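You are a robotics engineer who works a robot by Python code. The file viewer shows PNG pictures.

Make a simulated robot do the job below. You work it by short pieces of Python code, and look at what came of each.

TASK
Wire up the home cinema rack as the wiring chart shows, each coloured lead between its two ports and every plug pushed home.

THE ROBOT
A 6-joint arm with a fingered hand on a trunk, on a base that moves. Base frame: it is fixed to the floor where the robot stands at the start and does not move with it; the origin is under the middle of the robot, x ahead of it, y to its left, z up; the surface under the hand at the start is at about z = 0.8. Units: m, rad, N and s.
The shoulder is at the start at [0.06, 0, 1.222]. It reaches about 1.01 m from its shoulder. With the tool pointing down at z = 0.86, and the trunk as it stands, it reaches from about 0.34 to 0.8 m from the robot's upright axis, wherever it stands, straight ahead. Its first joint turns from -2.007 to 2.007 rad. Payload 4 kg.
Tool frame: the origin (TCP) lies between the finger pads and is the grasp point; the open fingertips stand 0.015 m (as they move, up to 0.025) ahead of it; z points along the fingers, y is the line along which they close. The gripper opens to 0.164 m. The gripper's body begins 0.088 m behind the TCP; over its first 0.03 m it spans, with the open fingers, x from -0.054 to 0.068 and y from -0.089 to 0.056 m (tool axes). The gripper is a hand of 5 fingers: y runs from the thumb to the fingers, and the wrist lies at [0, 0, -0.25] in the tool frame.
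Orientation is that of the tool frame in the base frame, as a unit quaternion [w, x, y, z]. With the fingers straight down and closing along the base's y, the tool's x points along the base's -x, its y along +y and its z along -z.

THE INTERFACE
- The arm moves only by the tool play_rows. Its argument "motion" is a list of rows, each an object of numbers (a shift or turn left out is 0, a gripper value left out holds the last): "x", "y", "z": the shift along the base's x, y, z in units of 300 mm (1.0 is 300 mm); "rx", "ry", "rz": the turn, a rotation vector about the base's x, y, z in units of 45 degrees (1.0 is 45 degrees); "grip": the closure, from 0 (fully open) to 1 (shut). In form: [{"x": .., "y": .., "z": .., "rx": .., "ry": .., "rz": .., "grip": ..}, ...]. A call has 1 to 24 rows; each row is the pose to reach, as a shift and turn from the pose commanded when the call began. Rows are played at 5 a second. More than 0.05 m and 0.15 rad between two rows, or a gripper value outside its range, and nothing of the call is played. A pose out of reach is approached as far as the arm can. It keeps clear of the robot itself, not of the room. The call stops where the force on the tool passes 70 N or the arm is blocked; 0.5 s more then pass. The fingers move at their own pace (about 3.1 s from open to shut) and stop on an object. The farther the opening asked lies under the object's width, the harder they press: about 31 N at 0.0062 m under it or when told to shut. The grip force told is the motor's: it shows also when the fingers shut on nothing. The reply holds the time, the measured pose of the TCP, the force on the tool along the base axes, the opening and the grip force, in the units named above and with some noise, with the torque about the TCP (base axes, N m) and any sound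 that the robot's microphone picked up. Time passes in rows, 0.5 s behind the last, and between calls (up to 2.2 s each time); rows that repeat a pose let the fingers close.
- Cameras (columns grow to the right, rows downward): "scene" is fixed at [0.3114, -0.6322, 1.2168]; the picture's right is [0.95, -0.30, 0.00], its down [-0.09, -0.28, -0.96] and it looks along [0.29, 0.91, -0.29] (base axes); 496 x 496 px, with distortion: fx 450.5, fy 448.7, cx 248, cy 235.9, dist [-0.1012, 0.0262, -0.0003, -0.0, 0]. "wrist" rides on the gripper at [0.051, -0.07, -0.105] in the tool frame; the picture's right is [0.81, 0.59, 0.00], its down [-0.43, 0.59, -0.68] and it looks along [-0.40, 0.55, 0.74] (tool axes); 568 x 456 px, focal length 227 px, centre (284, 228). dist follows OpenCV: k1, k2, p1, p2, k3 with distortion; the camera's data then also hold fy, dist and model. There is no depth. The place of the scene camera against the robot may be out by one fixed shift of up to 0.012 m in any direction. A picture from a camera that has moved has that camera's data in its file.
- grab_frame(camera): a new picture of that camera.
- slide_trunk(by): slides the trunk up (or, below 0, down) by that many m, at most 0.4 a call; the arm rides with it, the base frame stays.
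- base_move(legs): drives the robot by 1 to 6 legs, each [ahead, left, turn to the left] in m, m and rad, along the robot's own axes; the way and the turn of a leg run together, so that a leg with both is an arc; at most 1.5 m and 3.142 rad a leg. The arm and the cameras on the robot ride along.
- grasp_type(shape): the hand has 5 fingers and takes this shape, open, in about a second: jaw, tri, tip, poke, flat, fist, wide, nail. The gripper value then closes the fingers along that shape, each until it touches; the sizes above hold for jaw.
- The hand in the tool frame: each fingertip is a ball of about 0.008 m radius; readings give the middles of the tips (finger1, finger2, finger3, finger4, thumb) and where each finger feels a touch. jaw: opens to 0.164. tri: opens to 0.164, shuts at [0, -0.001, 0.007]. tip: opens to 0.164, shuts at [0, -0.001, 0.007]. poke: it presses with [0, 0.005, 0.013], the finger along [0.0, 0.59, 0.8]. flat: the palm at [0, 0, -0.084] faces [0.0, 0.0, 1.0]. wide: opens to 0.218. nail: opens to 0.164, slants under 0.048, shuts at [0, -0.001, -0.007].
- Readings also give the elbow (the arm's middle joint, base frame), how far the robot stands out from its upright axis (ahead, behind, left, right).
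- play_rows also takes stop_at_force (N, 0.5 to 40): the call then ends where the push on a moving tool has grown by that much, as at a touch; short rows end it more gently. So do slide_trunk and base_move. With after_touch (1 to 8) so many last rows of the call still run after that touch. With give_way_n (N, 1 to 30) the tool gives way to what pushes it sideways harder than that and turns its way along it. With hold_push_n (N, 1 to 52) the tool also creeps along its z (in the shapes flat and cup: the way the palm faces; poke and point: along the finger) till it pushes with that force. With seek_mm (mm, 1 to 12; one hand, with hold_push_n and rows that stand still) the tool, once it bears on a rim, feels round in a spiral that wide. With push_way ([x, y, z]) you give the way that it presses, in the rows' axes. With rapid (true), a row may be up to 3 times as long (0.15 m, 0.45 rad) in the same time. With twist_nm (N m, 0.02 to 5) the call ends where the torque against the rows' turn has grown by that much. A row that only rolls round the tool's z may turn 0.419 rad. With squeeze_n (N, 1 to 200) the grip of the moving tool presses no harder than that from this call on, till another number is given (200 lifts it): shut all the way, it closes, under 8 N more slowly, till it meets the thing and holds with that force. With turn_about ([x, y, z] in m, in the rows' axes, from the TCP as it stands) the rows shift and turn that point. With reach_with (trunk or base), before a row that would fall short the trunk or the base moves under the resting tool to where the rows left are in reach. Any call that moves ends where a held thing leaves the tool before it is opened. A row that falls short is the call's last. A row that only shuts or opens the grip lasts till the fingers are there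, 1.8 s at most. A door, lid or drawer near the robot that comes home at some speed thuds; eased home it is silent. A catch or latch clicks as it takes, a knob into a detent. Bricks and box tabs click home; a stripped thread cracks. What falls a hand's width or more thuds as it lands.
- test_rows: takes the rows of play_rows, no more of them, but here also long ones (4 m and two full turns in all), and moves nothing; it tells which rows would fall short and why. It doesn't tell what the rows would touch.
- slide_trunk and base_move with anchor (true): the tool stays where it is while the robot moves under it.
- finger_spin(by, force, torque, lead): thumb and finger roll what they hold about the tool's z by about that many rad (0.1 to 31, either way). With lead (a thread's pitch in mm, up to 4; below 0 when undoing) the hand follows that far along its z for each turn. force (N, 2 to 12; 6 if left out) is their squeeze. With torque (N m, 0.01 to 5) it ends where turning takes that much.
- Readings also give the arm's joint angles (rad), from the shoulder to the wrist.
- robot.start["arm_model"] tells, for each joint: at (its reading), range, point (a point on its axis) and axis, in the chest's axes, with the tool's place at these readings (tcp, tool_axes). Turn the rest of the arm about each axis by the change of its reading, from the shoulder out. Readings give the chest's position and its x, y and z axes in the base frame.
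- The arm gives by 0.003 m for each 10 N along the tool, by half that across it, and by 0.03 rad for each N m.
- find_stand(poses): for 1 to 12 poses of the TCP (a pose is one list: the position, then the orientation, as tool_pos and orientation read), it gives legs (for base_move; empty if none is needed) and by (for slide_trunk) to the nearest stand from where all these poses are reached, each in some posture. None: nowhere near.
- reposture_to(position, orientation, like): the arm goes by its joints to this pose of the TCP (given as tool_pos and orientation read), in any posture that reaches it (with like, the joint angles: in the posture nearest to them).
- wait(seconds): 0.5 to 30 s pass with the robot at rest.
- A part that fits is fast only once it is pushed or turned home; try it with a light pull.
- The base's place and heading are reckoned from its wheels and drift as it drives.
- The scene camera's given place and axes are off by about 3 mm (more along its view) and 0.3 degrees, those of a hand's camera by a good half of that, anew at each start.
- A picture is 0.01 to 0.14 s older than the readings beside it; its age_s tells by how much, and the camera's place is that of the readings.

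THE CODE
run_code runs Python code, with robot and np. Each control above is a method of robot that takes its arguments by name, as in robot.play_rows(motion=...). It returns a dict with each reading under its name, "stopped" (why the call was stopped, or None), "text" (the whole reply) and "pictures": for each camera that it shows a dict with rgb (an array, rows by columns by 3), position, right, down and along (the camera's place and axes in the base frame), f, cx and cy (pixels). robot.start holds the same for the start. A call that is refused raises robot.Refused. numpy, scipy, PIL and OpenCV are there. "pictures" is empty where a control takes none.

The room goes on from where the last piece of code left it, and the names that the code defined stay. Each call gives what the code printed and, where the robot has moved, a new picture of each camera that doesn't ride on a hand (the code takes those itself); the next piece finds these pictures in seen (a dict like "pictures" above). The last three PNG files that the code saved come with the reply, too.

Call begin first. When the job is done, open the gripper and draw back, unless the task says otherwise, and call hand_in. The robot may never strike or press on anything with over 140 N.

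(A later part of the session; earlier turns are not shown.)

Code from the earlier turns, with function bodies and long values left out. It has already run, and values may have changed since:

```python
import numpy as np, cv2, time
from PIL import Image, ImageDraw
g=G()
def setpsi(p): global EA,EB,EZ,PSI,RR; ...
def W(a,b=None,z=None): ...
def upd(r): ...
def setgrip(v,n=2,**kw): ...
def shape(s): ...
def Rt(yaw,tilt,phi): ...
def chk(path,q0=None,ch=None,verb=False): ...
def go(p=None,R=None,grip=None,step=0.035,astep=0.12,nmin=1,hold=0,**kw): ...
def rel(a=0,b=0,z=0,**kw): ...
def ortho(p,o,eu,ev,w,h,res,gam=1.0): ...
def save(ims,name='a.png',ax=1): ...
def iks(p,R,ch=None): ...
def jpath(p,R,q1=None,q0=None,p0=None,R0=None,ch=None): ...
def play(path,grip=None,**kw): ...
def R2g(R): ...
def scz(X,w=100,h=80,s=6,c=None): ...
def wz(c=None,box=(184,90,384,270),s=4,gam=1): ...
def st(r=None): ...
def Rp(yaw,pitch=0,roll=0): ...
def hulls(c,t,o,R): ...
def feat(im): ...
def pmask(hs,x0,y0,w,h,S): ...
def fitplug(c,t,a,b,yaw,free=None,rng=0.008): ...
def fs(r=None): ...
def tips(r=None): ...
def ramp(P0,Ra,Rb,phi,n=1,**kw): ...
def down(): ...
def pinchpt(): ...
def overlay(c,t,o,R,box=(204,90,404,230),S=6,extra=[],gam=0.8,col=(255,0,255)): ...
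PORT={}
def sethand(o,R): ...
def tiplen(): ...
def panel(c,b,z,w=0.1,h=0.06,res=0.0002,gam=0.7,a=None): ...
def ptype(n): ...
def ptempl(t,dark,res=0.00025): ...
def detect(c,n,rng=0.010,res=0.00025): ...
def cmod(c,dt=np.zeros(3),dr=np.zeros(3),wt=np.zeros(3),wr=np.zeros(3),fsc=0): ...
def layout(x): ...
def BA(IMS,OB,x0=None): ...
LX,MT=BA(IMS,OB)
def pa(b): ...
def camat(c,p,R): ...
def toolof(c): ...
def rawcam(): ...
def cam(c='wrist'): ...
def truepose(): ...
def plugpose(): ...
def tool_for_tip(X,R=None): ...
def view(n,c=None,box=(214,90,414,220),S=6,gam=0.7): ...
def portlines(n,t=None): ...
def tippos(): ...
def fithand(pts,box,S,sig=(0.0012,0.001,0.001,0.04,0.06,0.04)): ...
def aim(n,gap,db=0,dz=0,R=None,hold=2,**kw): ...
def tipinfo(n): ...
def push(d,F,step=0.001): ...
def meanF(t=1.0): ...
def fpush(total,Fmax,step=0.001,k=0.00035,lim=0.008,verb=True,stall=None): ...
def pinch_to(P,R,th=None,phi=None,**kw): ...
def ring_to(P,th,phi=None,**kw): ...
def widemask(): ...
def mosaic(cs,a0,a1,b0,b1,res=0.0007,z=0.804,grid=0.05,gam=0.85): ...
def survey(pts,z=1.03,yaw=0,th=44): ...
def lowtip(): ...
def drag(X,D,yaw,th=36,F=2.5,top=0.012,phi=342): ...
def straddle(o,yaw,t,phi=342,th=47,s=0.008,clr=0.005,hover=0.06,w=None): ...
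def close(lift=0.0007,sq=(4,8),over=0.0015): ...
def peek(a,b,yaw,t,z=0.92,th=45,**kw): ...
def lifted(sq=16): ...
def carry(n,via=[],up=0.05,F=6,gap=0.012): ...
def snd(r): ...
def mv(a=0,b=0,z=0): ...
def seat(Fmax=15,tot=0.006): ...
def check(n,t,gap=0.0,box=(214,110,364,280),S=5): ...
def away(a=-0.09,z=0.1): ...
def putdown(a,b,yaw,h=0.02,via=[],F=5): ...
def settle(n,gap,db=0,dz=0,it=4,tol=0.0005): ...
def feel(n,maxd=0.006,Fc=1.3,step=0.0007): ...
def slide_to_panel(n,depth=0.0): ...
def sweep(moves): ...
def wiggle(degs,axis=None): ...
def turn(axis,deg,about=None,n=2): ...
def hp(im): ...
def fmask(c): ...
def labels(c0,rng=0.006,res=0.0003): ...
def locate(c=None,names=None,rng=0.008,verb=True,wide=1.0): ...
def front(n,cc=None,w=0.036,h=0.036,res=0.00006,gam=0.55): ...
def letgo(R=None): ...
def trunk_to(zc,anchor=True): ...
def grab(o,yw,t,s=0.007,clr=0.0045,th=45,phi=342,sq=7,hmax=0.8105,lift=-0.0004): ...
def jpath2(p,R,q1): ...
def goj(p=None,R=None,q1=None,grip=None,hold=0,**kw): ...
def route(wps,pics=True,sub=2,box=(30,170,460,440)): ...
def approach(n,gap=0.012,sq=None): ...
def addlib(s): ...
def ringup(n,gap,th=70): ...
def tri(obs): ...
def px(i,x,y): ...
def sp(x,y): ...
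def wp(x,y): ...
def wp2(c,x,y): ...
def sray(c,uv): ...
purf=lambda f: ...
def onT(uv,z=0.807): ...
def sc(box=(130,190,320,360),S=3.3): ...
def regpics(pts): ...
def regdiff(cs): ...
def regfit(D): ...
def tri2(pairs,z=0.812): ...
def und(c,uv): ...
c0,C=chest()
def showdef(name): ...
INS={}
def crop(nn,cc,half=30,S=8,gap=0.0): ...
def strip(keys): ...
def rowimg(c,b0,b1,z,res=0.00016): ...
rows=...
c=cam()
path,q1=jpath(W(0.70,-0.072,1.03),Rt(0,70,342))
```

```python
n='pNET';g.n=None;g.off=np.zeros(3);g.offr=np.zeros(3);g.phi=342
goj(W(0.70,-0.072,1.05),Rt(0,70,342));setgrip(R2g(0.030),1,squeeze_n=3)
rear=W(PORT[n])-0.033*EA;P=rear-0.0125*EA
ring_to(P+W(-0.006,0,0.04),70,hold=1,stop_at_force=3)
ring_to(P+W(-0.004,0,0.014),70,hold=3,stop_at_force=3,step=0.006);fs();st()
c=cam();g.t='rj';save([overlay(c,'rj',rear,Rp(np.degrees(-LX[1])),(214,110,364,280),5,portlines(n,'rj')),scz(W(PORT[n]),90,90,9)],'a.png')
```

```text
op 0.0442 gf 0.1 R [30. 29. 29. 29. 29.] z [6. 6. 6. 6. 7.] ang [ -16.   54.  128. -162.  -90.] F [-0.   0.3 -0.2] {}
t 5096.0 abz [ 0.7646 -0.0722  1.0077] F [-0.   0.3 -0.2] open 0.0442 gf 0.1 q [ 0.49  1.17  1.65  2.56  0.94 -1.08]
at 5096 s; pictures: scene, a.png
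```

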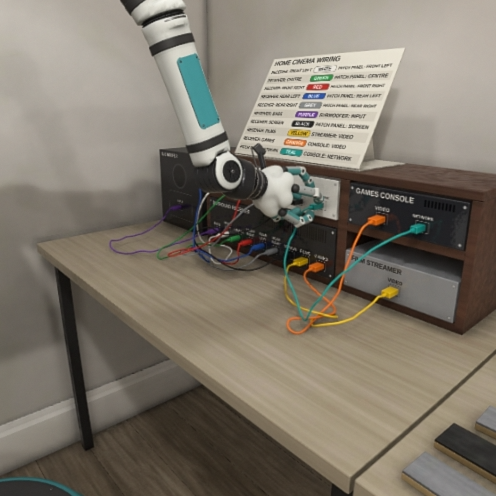

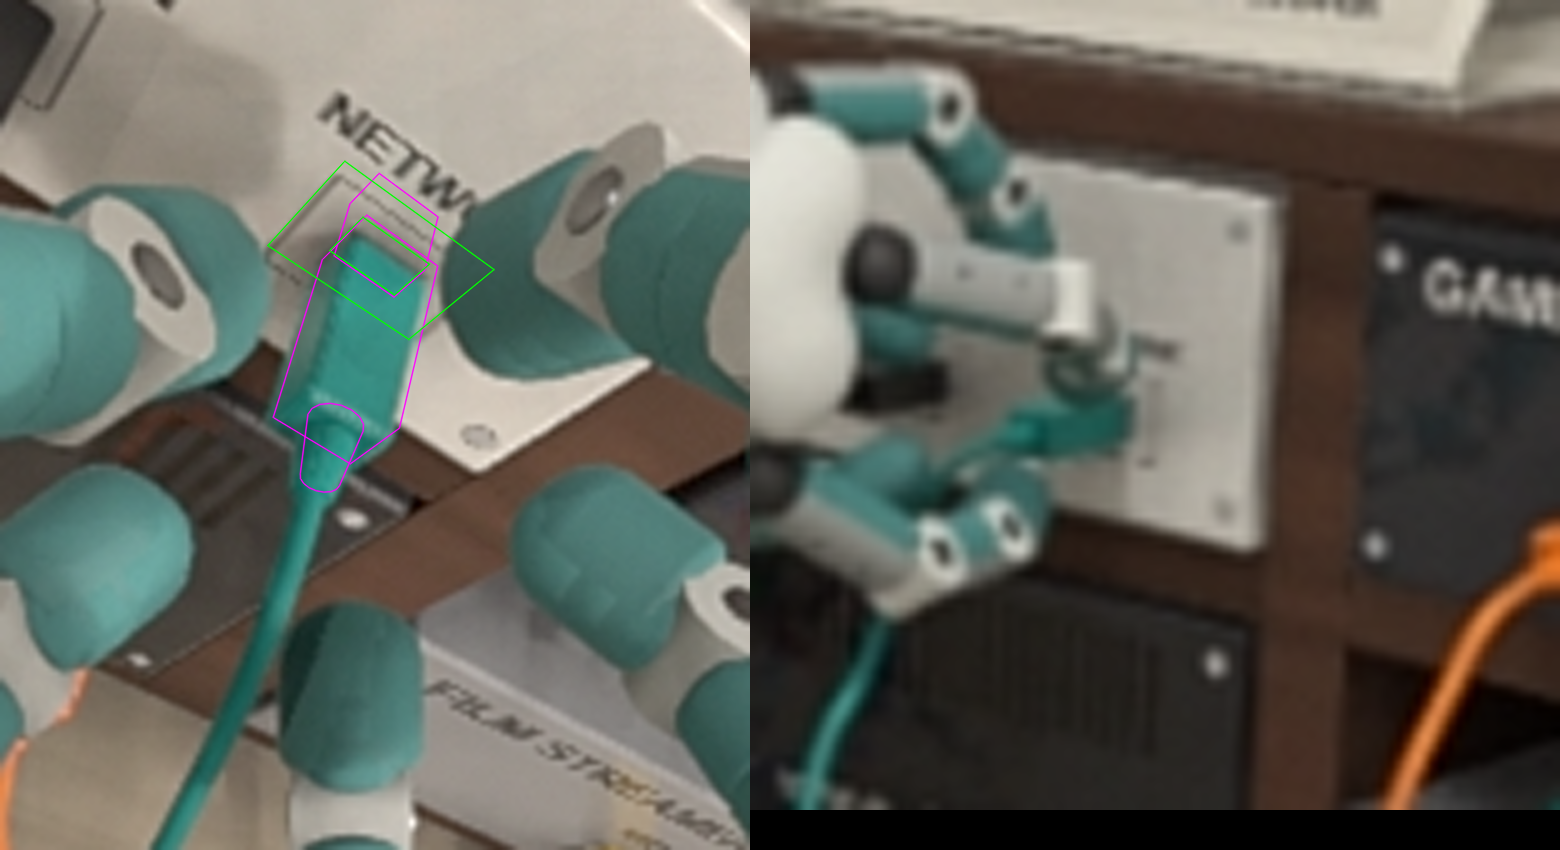

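```python
P2=P+W(-0.002,0,-0.0015)
ring_to(P2,70,hold=3,step=0.005);setgrip(R2g(0.016),3,squeeze_n=2);fs();setgrip(1.0,2,squeeze_n=3);fs()
c1=cam()
r,F,d=fpush(0.016,18,step=0.001,lim=0.002,k=0.00015);fs();c2=cam()
save([wz(c1,(234,130,354,260),7),wz(c2,(234,130,354,260),7)],'a.png')
```

```text
op 0.0158 gf 0.0 R [16. 16. 17. 16. 16.] z [7. 6. 7. 6. 7.] ang [ -15.   54.  127. -162.  -91.] F [-0.1 -0.1  0. ] {}
op 0.0 gf 3.0 R [8. 8. 9. 9. 9.] z [ 7. 10. 11. 11. 10.] ang [ -16.   49.  114. -169.  -93.] F [-1.   0.1  0.7] {1: [4, 2, 11]}
1:6.5/-0.1/1.5 2:8.6/0.1/1.6 3:9.6/-0.2/1.0 4:10.9/-0.3/1.8 5:11.4/-0.1/1.5 6:13.4/-0.0/1.4 7:14.8/-0.7/1.4 8:16.3/-0.4/1.6 9:17.5/-1.2/1.2 10:18.9/-0.9/1.4 lat [-0.4  1.9]
op 0.0 gf 3.2 R [8. 6. 9. 9. 9.] z [ 6. 10. 11. 12. 10.] ang [ -25.   46.  127. -156.  -91.] F [-18.9  -0.9   1.4] {1: [2, 2, 11], 3: [-4, -2, 14], 4: [1, -7, 12]}
at 5114 s; pictures: scene, a.png
```

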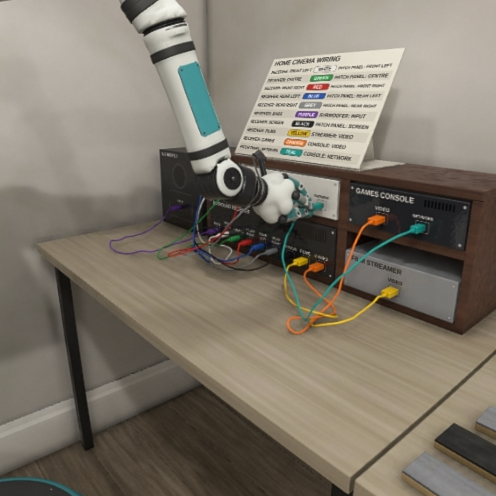

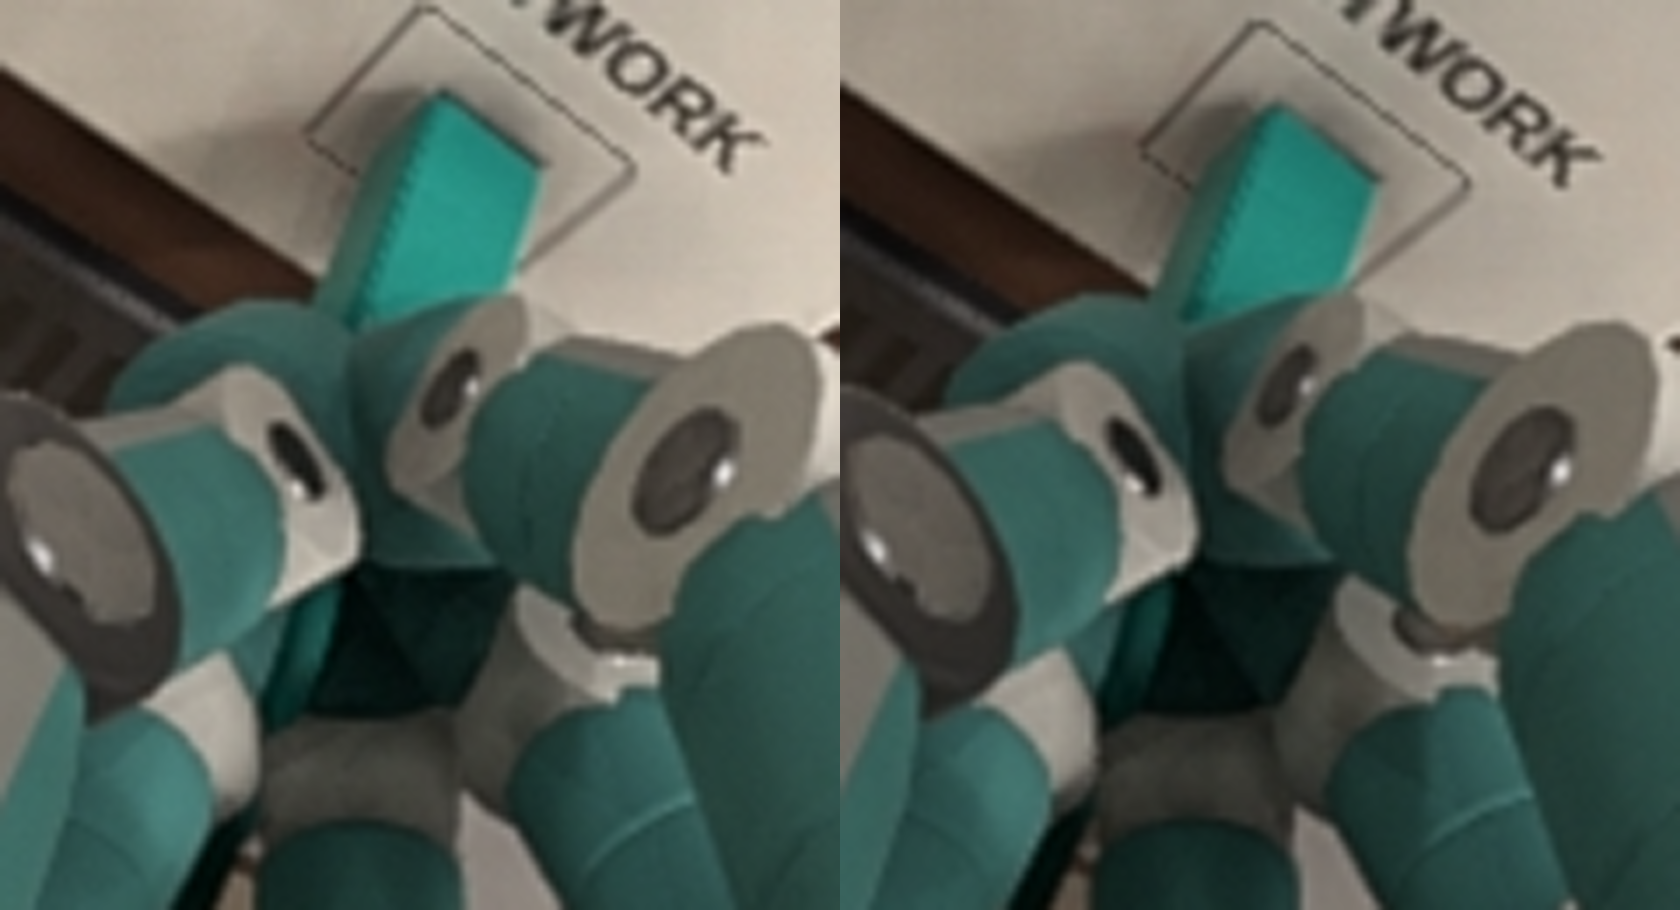

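```python
rel(a=-0.009,hold=2,step=0.004);setgrip(R2g(0.029),3,squeeze_n=3);rel(a=-0.004,z=0.012,hold=3,step=0.005);fs()
rel(a=-0.02,z=0.04,step=0.01,stop_at_force=3)
goj(W(0.70,-0.15,1.07),Rt(0,70,342),stop_at_force=3);goj(W(0.72,-0.232,1.06),Rt(0,70,342),stop_at_force=3)
n='cVID';rear=W(PORT[n])-0.033*EA;P=rear-0.0125*EA
ring_to(P+W(-0.006,0,0.04),70,hold=1,stop_at_force=3)
ring_to(P+W(-0.004,0,0.014),70,hold=3,stop_at_force=3,step=0.006);fs();st()
c=cam();save([overlay(c,'hdmi',rear,Rp(np.degrees(-LX[1])),(214,110,364,280),5,portlines(n,'hdmi')),scz(W(PORT[n]),110,110,8)],'a.png')
```

```text
op 0.0422 gf 0.1 R [29. 28. 30. 27. 29.] z [6. 6. 6. 6. 7.] ang [ -18.   54.  126. -161.  -90.] F [ 0.3  0.1 -0. ] {}
op 0.0422 gf 0.0 R [29. 28. 30. 27. 29.] z [6. 6. 6. 6. 7.] ang [ -18.   54.  126. -161.  -90.] F [-0.3 -0.1  0.1] {}
t 5133.9 abz [ 0.7638 -0.2315  1.0066] F [-0.3 -0.1  0.1] open 0.0422 gf 0.0 q [ 0.72  1.31  1.28  2.16  0.85 -0.78]
at 5134 s; pictures: scene, a.png
```

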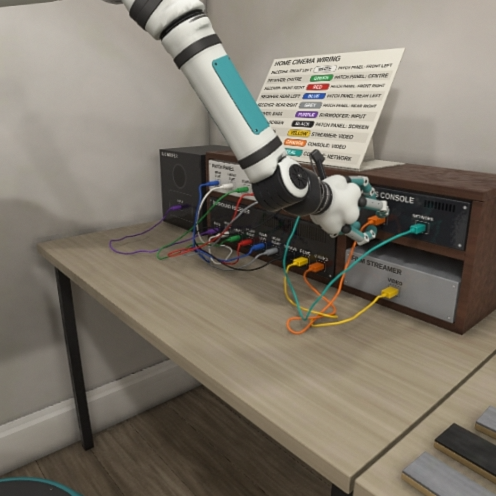

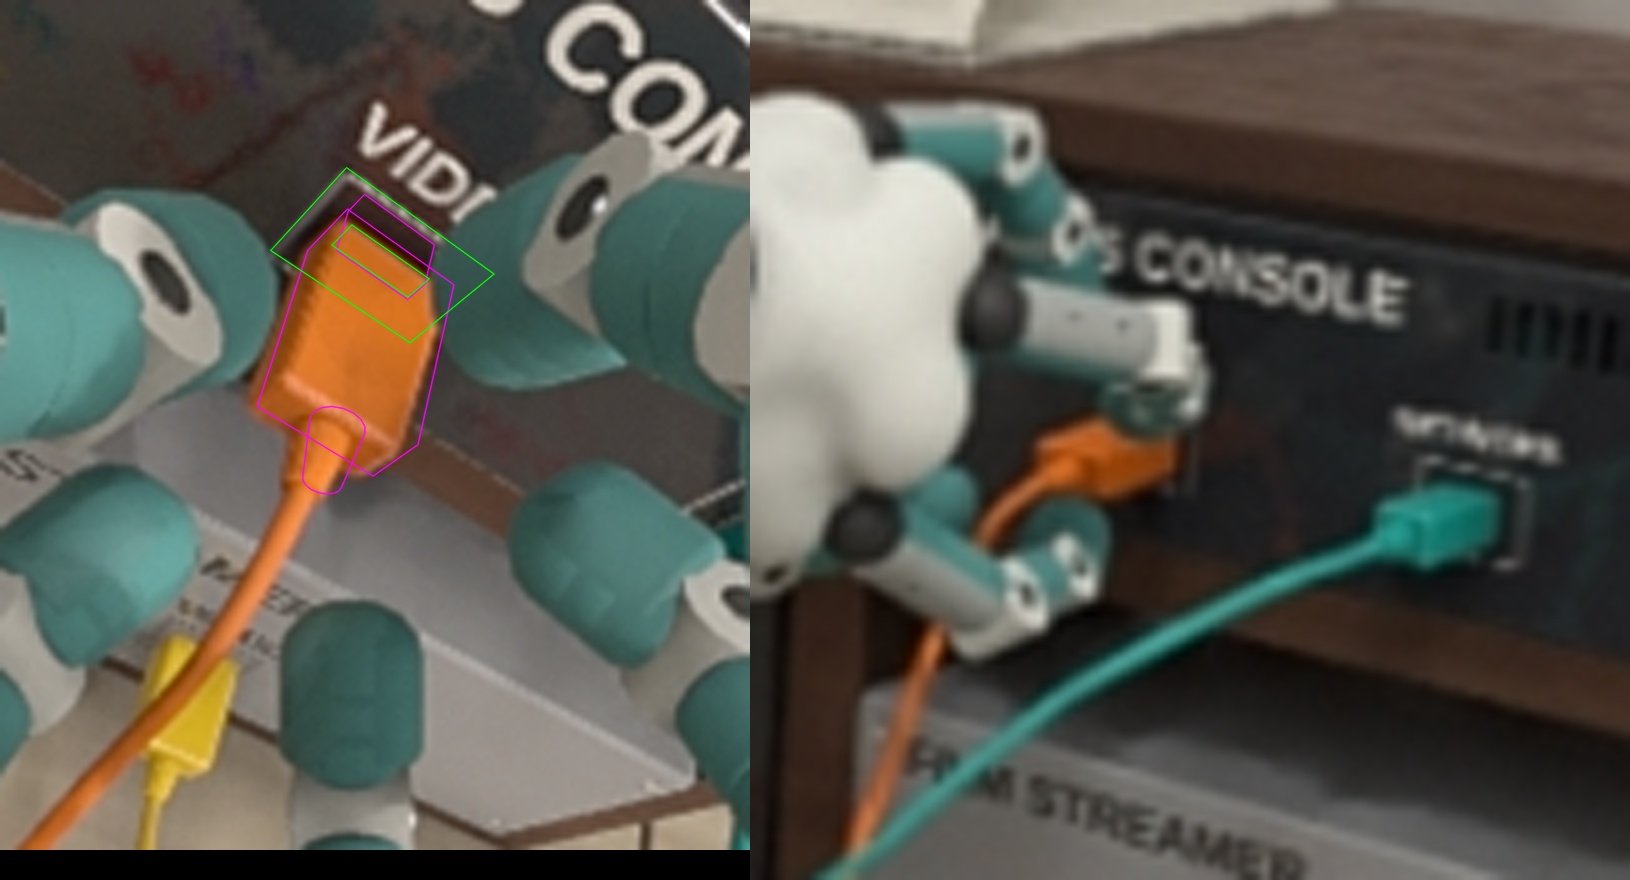

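```python
P2=P+W(-0.002,0.001,-0.001)
ring_to(P2,70,hold=3,step=0.005);setgrip(R2g(0.016),3,squeeze_n=2);fs();setgrip(1.0,2,squeeze_n=3);fs()
c1=cam()
r,F,d=fpush(0.016,19,step=0.001,lim=0.002,k=0.00015);fs();c2=cam()
save([wz(c1,(234,130,354,260),7),wz(c2,(234,130,354,260),7)],'a.png')
```

```text
op 0.016 gf 0.1 R [15. 17. 17. 16. 17.] z [6. 7. 8. 7. 7.] ang [ -20.   51.  128. -162.  -90.] F [0.1 0.1 0.3] {}
op 0.0 gf 2.6 R [ 8. 10.  9. 10.  7.] z [11. 11. 11. 11. 10.] ang [  -9.   59.  120. -166.  -89.] F [-1.7 -0.2 -0. ] {0: [4, -1, 12], 1: [3, 3, 13]}
1:5.8/-1.2/1.2 2:7.0/-1.2/0.3 3:8.2/-0.9/0.6 4:10.6/-1.3/0.5 5:11.6/-0.7/0.6 6:13.9/-0.3/0.0 7:15.1/-1.1/0.2 8:17.0/-0.4/0.0 9:19.2/-0.2/0.2 lat [-1.   0.4]
op 0.0 gf 2.9 R [ 7.  9.  9. 10.  8.] z [12. 11. 11. 11. 10.] ang [ -22.   53.  120. -168.  -95.] F [-19.2  -0.2   0.2] {2: [-2, 5, 13], 3: [-5, -2, 13]}
at 5150 s; pictures: scene, a.png
```

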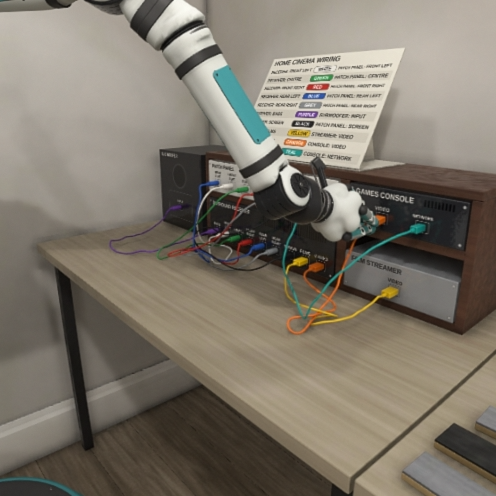

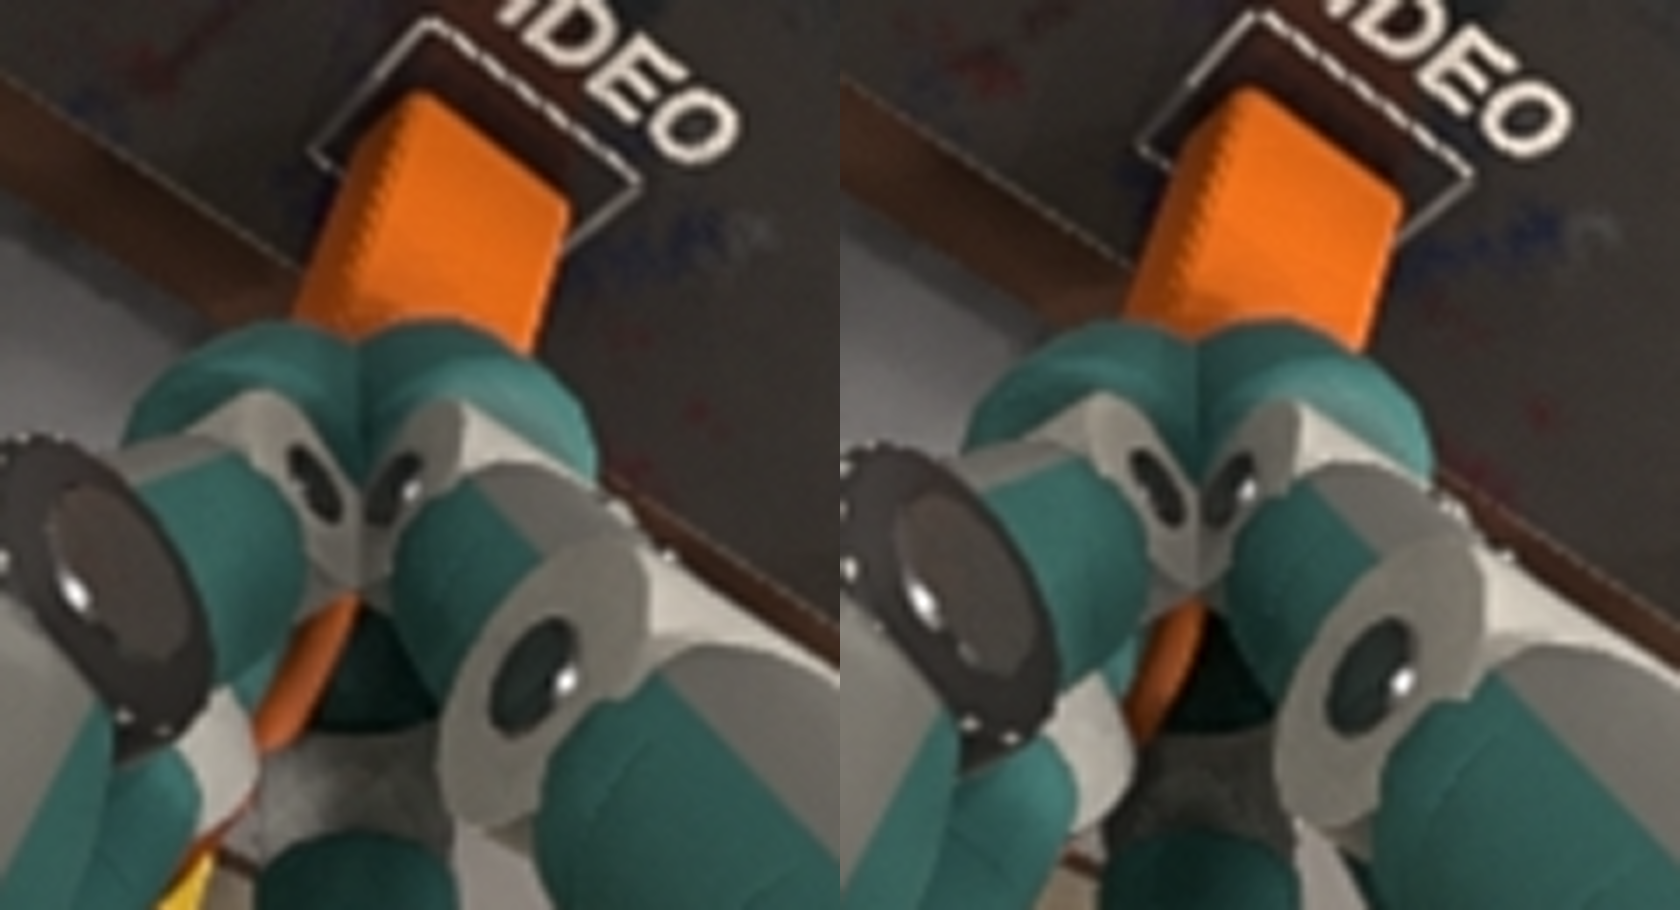

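```python
rel(a=-0.009,hold=2,step=0.004);setgrip(R2g(0.029),3,squeeze_n=3);rel(a=-0.004,z=0.012,hold=3,step=0.005);fs()
rel(a=-0.02,z=0.04,step=0.01,stop_at_force=3)
goj(W(0.66,-0.20,1.10),Rt(0,70,342),stop_at_force=3)
goj(W(0.62,0.06,1.12),Rt(0,70,342),stop_at_force=3)
shape('wide');setgrip(0,1,squeeze_n=200)
goj(W(0.65,0.08,1.12),Rt(0,105,342),hold=3,stop_at_force=3) if False else None
play([(g.p,g.R)]*3);st();c=cam()
save([cv2.resize(c['rgb'],None,fx=3,fy=3,interpolation=cv2.INTER_CUBIC)],'a.png')
```

```text
op 0.0435 gf 0.1 R [29. 28. 30. 29. 28.] z [6. 6. 6. 7. 6.] ang [ -19.   53.  126. -162.  -90.] F [-0.4  0.2  0.1] {}
t 5175.0 abz [0.62   0.0606 1.1143] F [ 0.1  0.1 -0. ] open 0.2171 gf 0.1 q [ 0.35  0.72  2.37  2.78  1.18 -1.24]
at 5175 s; pictures: scene, a.png
```

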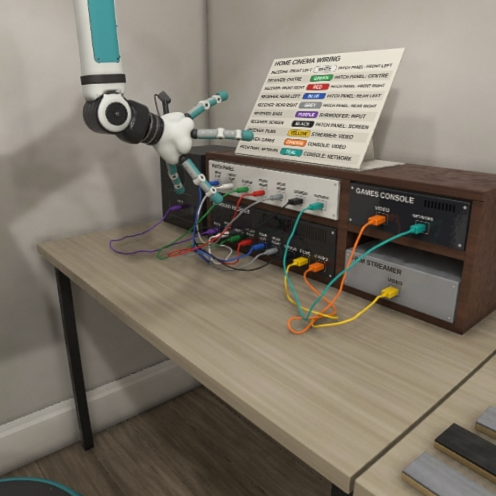

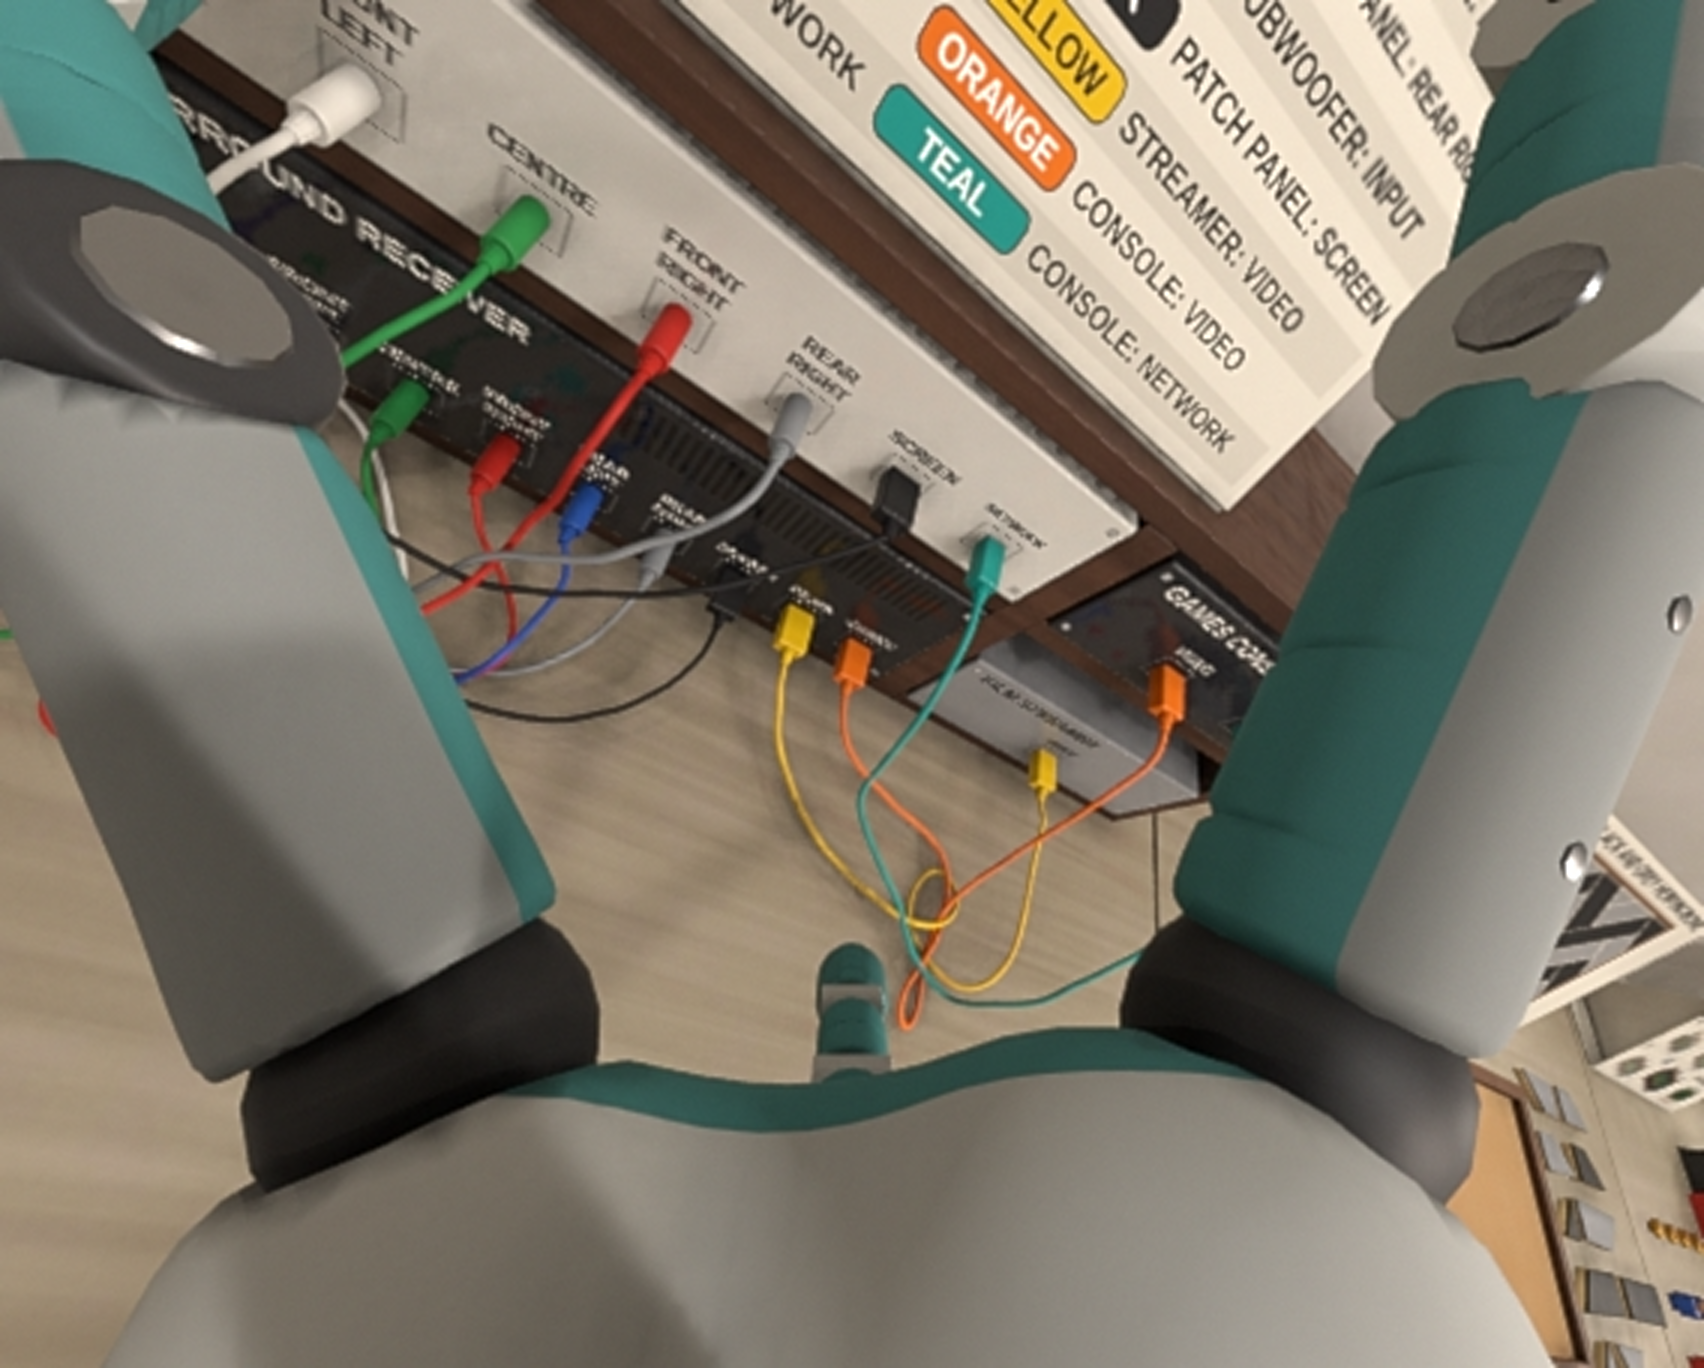

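```python
shape('jaw');setgrip(0,2,squeeze_n=200)
goj(W(0.48,0.14,1.15),Rt(0,35,342),hold=2)
r=upd(robot.wait(seconds=8));st();print(r['text'][-400:])
c=cam('scene')
save([cv2.resize(c['rgb'][40:350,100:480],None,fx=5,fy=5,interpolation=cv2.INTER_CUBIC)],'a.png')
c0=robot.start['pictures']['scene']['rgb']
save([cv2.resize(c0,None,fx=1.9,fy=1.9,interpolation=cv2.INTER_CUBIC),cv2.resize(c['rgb'],None,fx=1.9,fy=1.9,interpolation=cv2.INTER_CUBIC)],'b.png')
```

```text
Traceback (most recent call last):
  File "code369", line 2, in <module>
    goj(W(0.48,0.14,1.15),Rt(0,35,342),hold=2)
    ~~~^^^^^^^^^^^^^^^^^^^^^^^^^^^^^^^^^^^^^^^
RuntimeError: no ik
at 5177 s; pictures: scene
```

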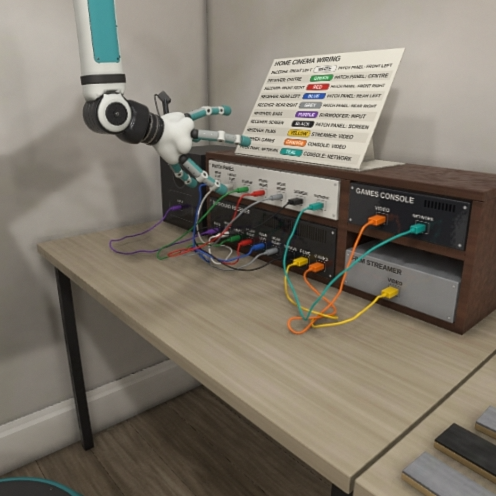

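```python
goj(W(0.60,0.02,1.12),Rt(-10,35,342),stop_at_force=4)
goj(W(0.48,0.08,1.10),Rt(-10,5,342),hold=2,stop_at_force=4)
r=upd(robot.wait(seconds=8));st();print(r['text'][-300:])
c=cam('scene')
save([cv2.resize(c['rgb'][40:350,100:480],None,fx=5,fy=5,interpolation=cv2.INTER_CUBIC)],'a.png')
c0=robot.start['pictures']['scene']['rgb']
save([cv2.resize(c0,None,fx=1.9,fy=1.9,interpolation=cv2.INTER_CUBIC),cv2.resize(c['rgb'],None,fx=1.9,fy=1.9,interpolation=cv2.INTER_CUBIC)],'b.png')
```

```text
t 5192.8 abz [0.4785 0.0798 1.1   ] F [-0.1  0.1 -0. ] open 0.1636 gf 0.0 q [0.22 0.34 2.29 0.   0.42 1.82]
1.819]
elbow: [0.159, 0.2171, 1.6864]
trunk travel left (down, up): [-0.891, 0.099]
robot x, y, heading: [-0.049, 0.1665, 0.402]
stands out: [0.559, 0.322, 0.309, 0.308]
chest position: [-0.0478, 0.1694, 1.3616]
chest axes: [[0.9191, 0.394, -0.0011], [-0.394, 0.9191, -0.0005], [0.0008, 0.0009, 1.0]]
at 5193 s; pictures: scene, a.png, b.png
```

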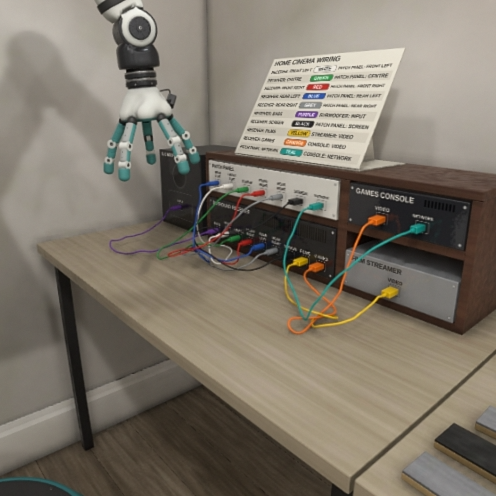

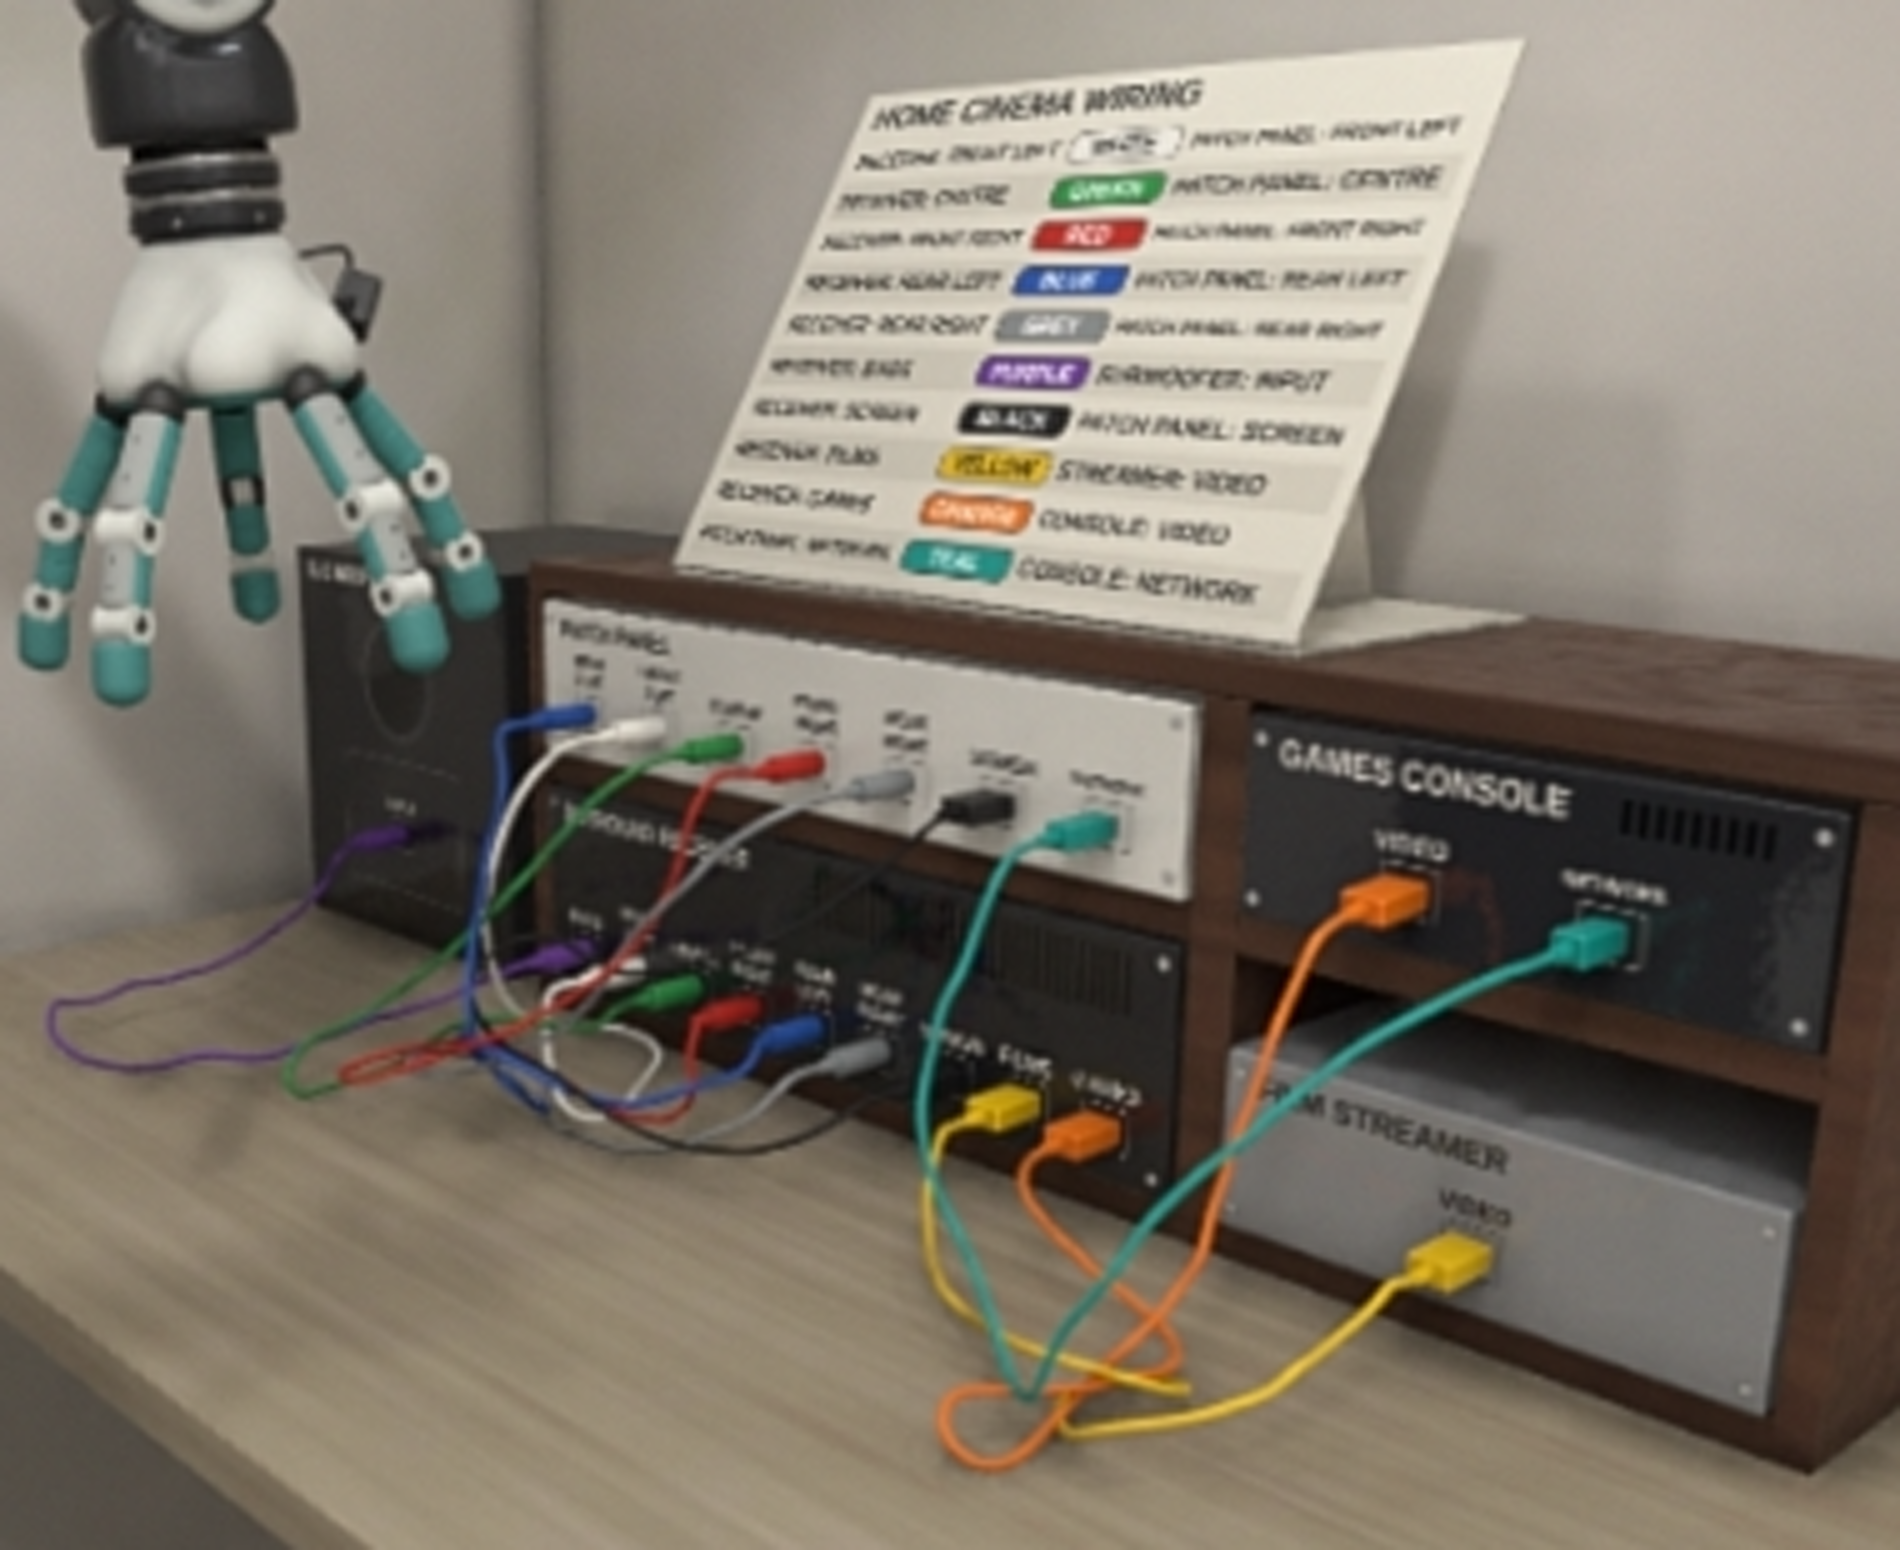

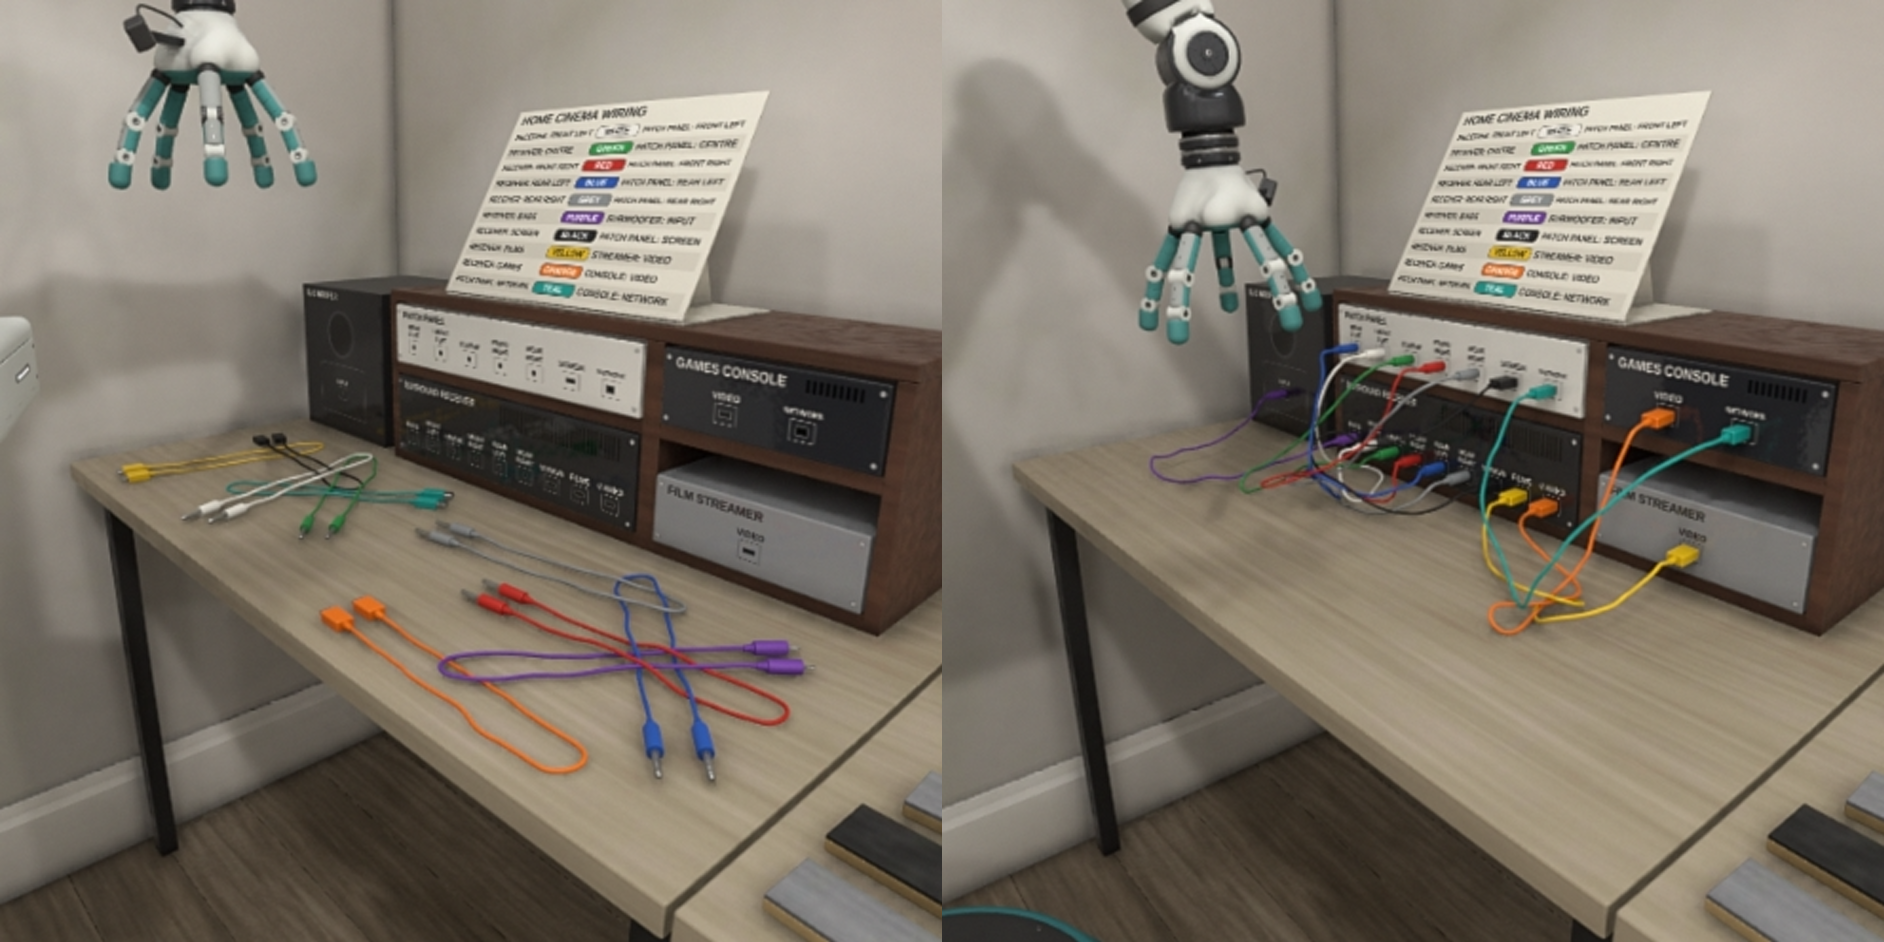

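Request:
hand_in()

```text
Handed in.
```

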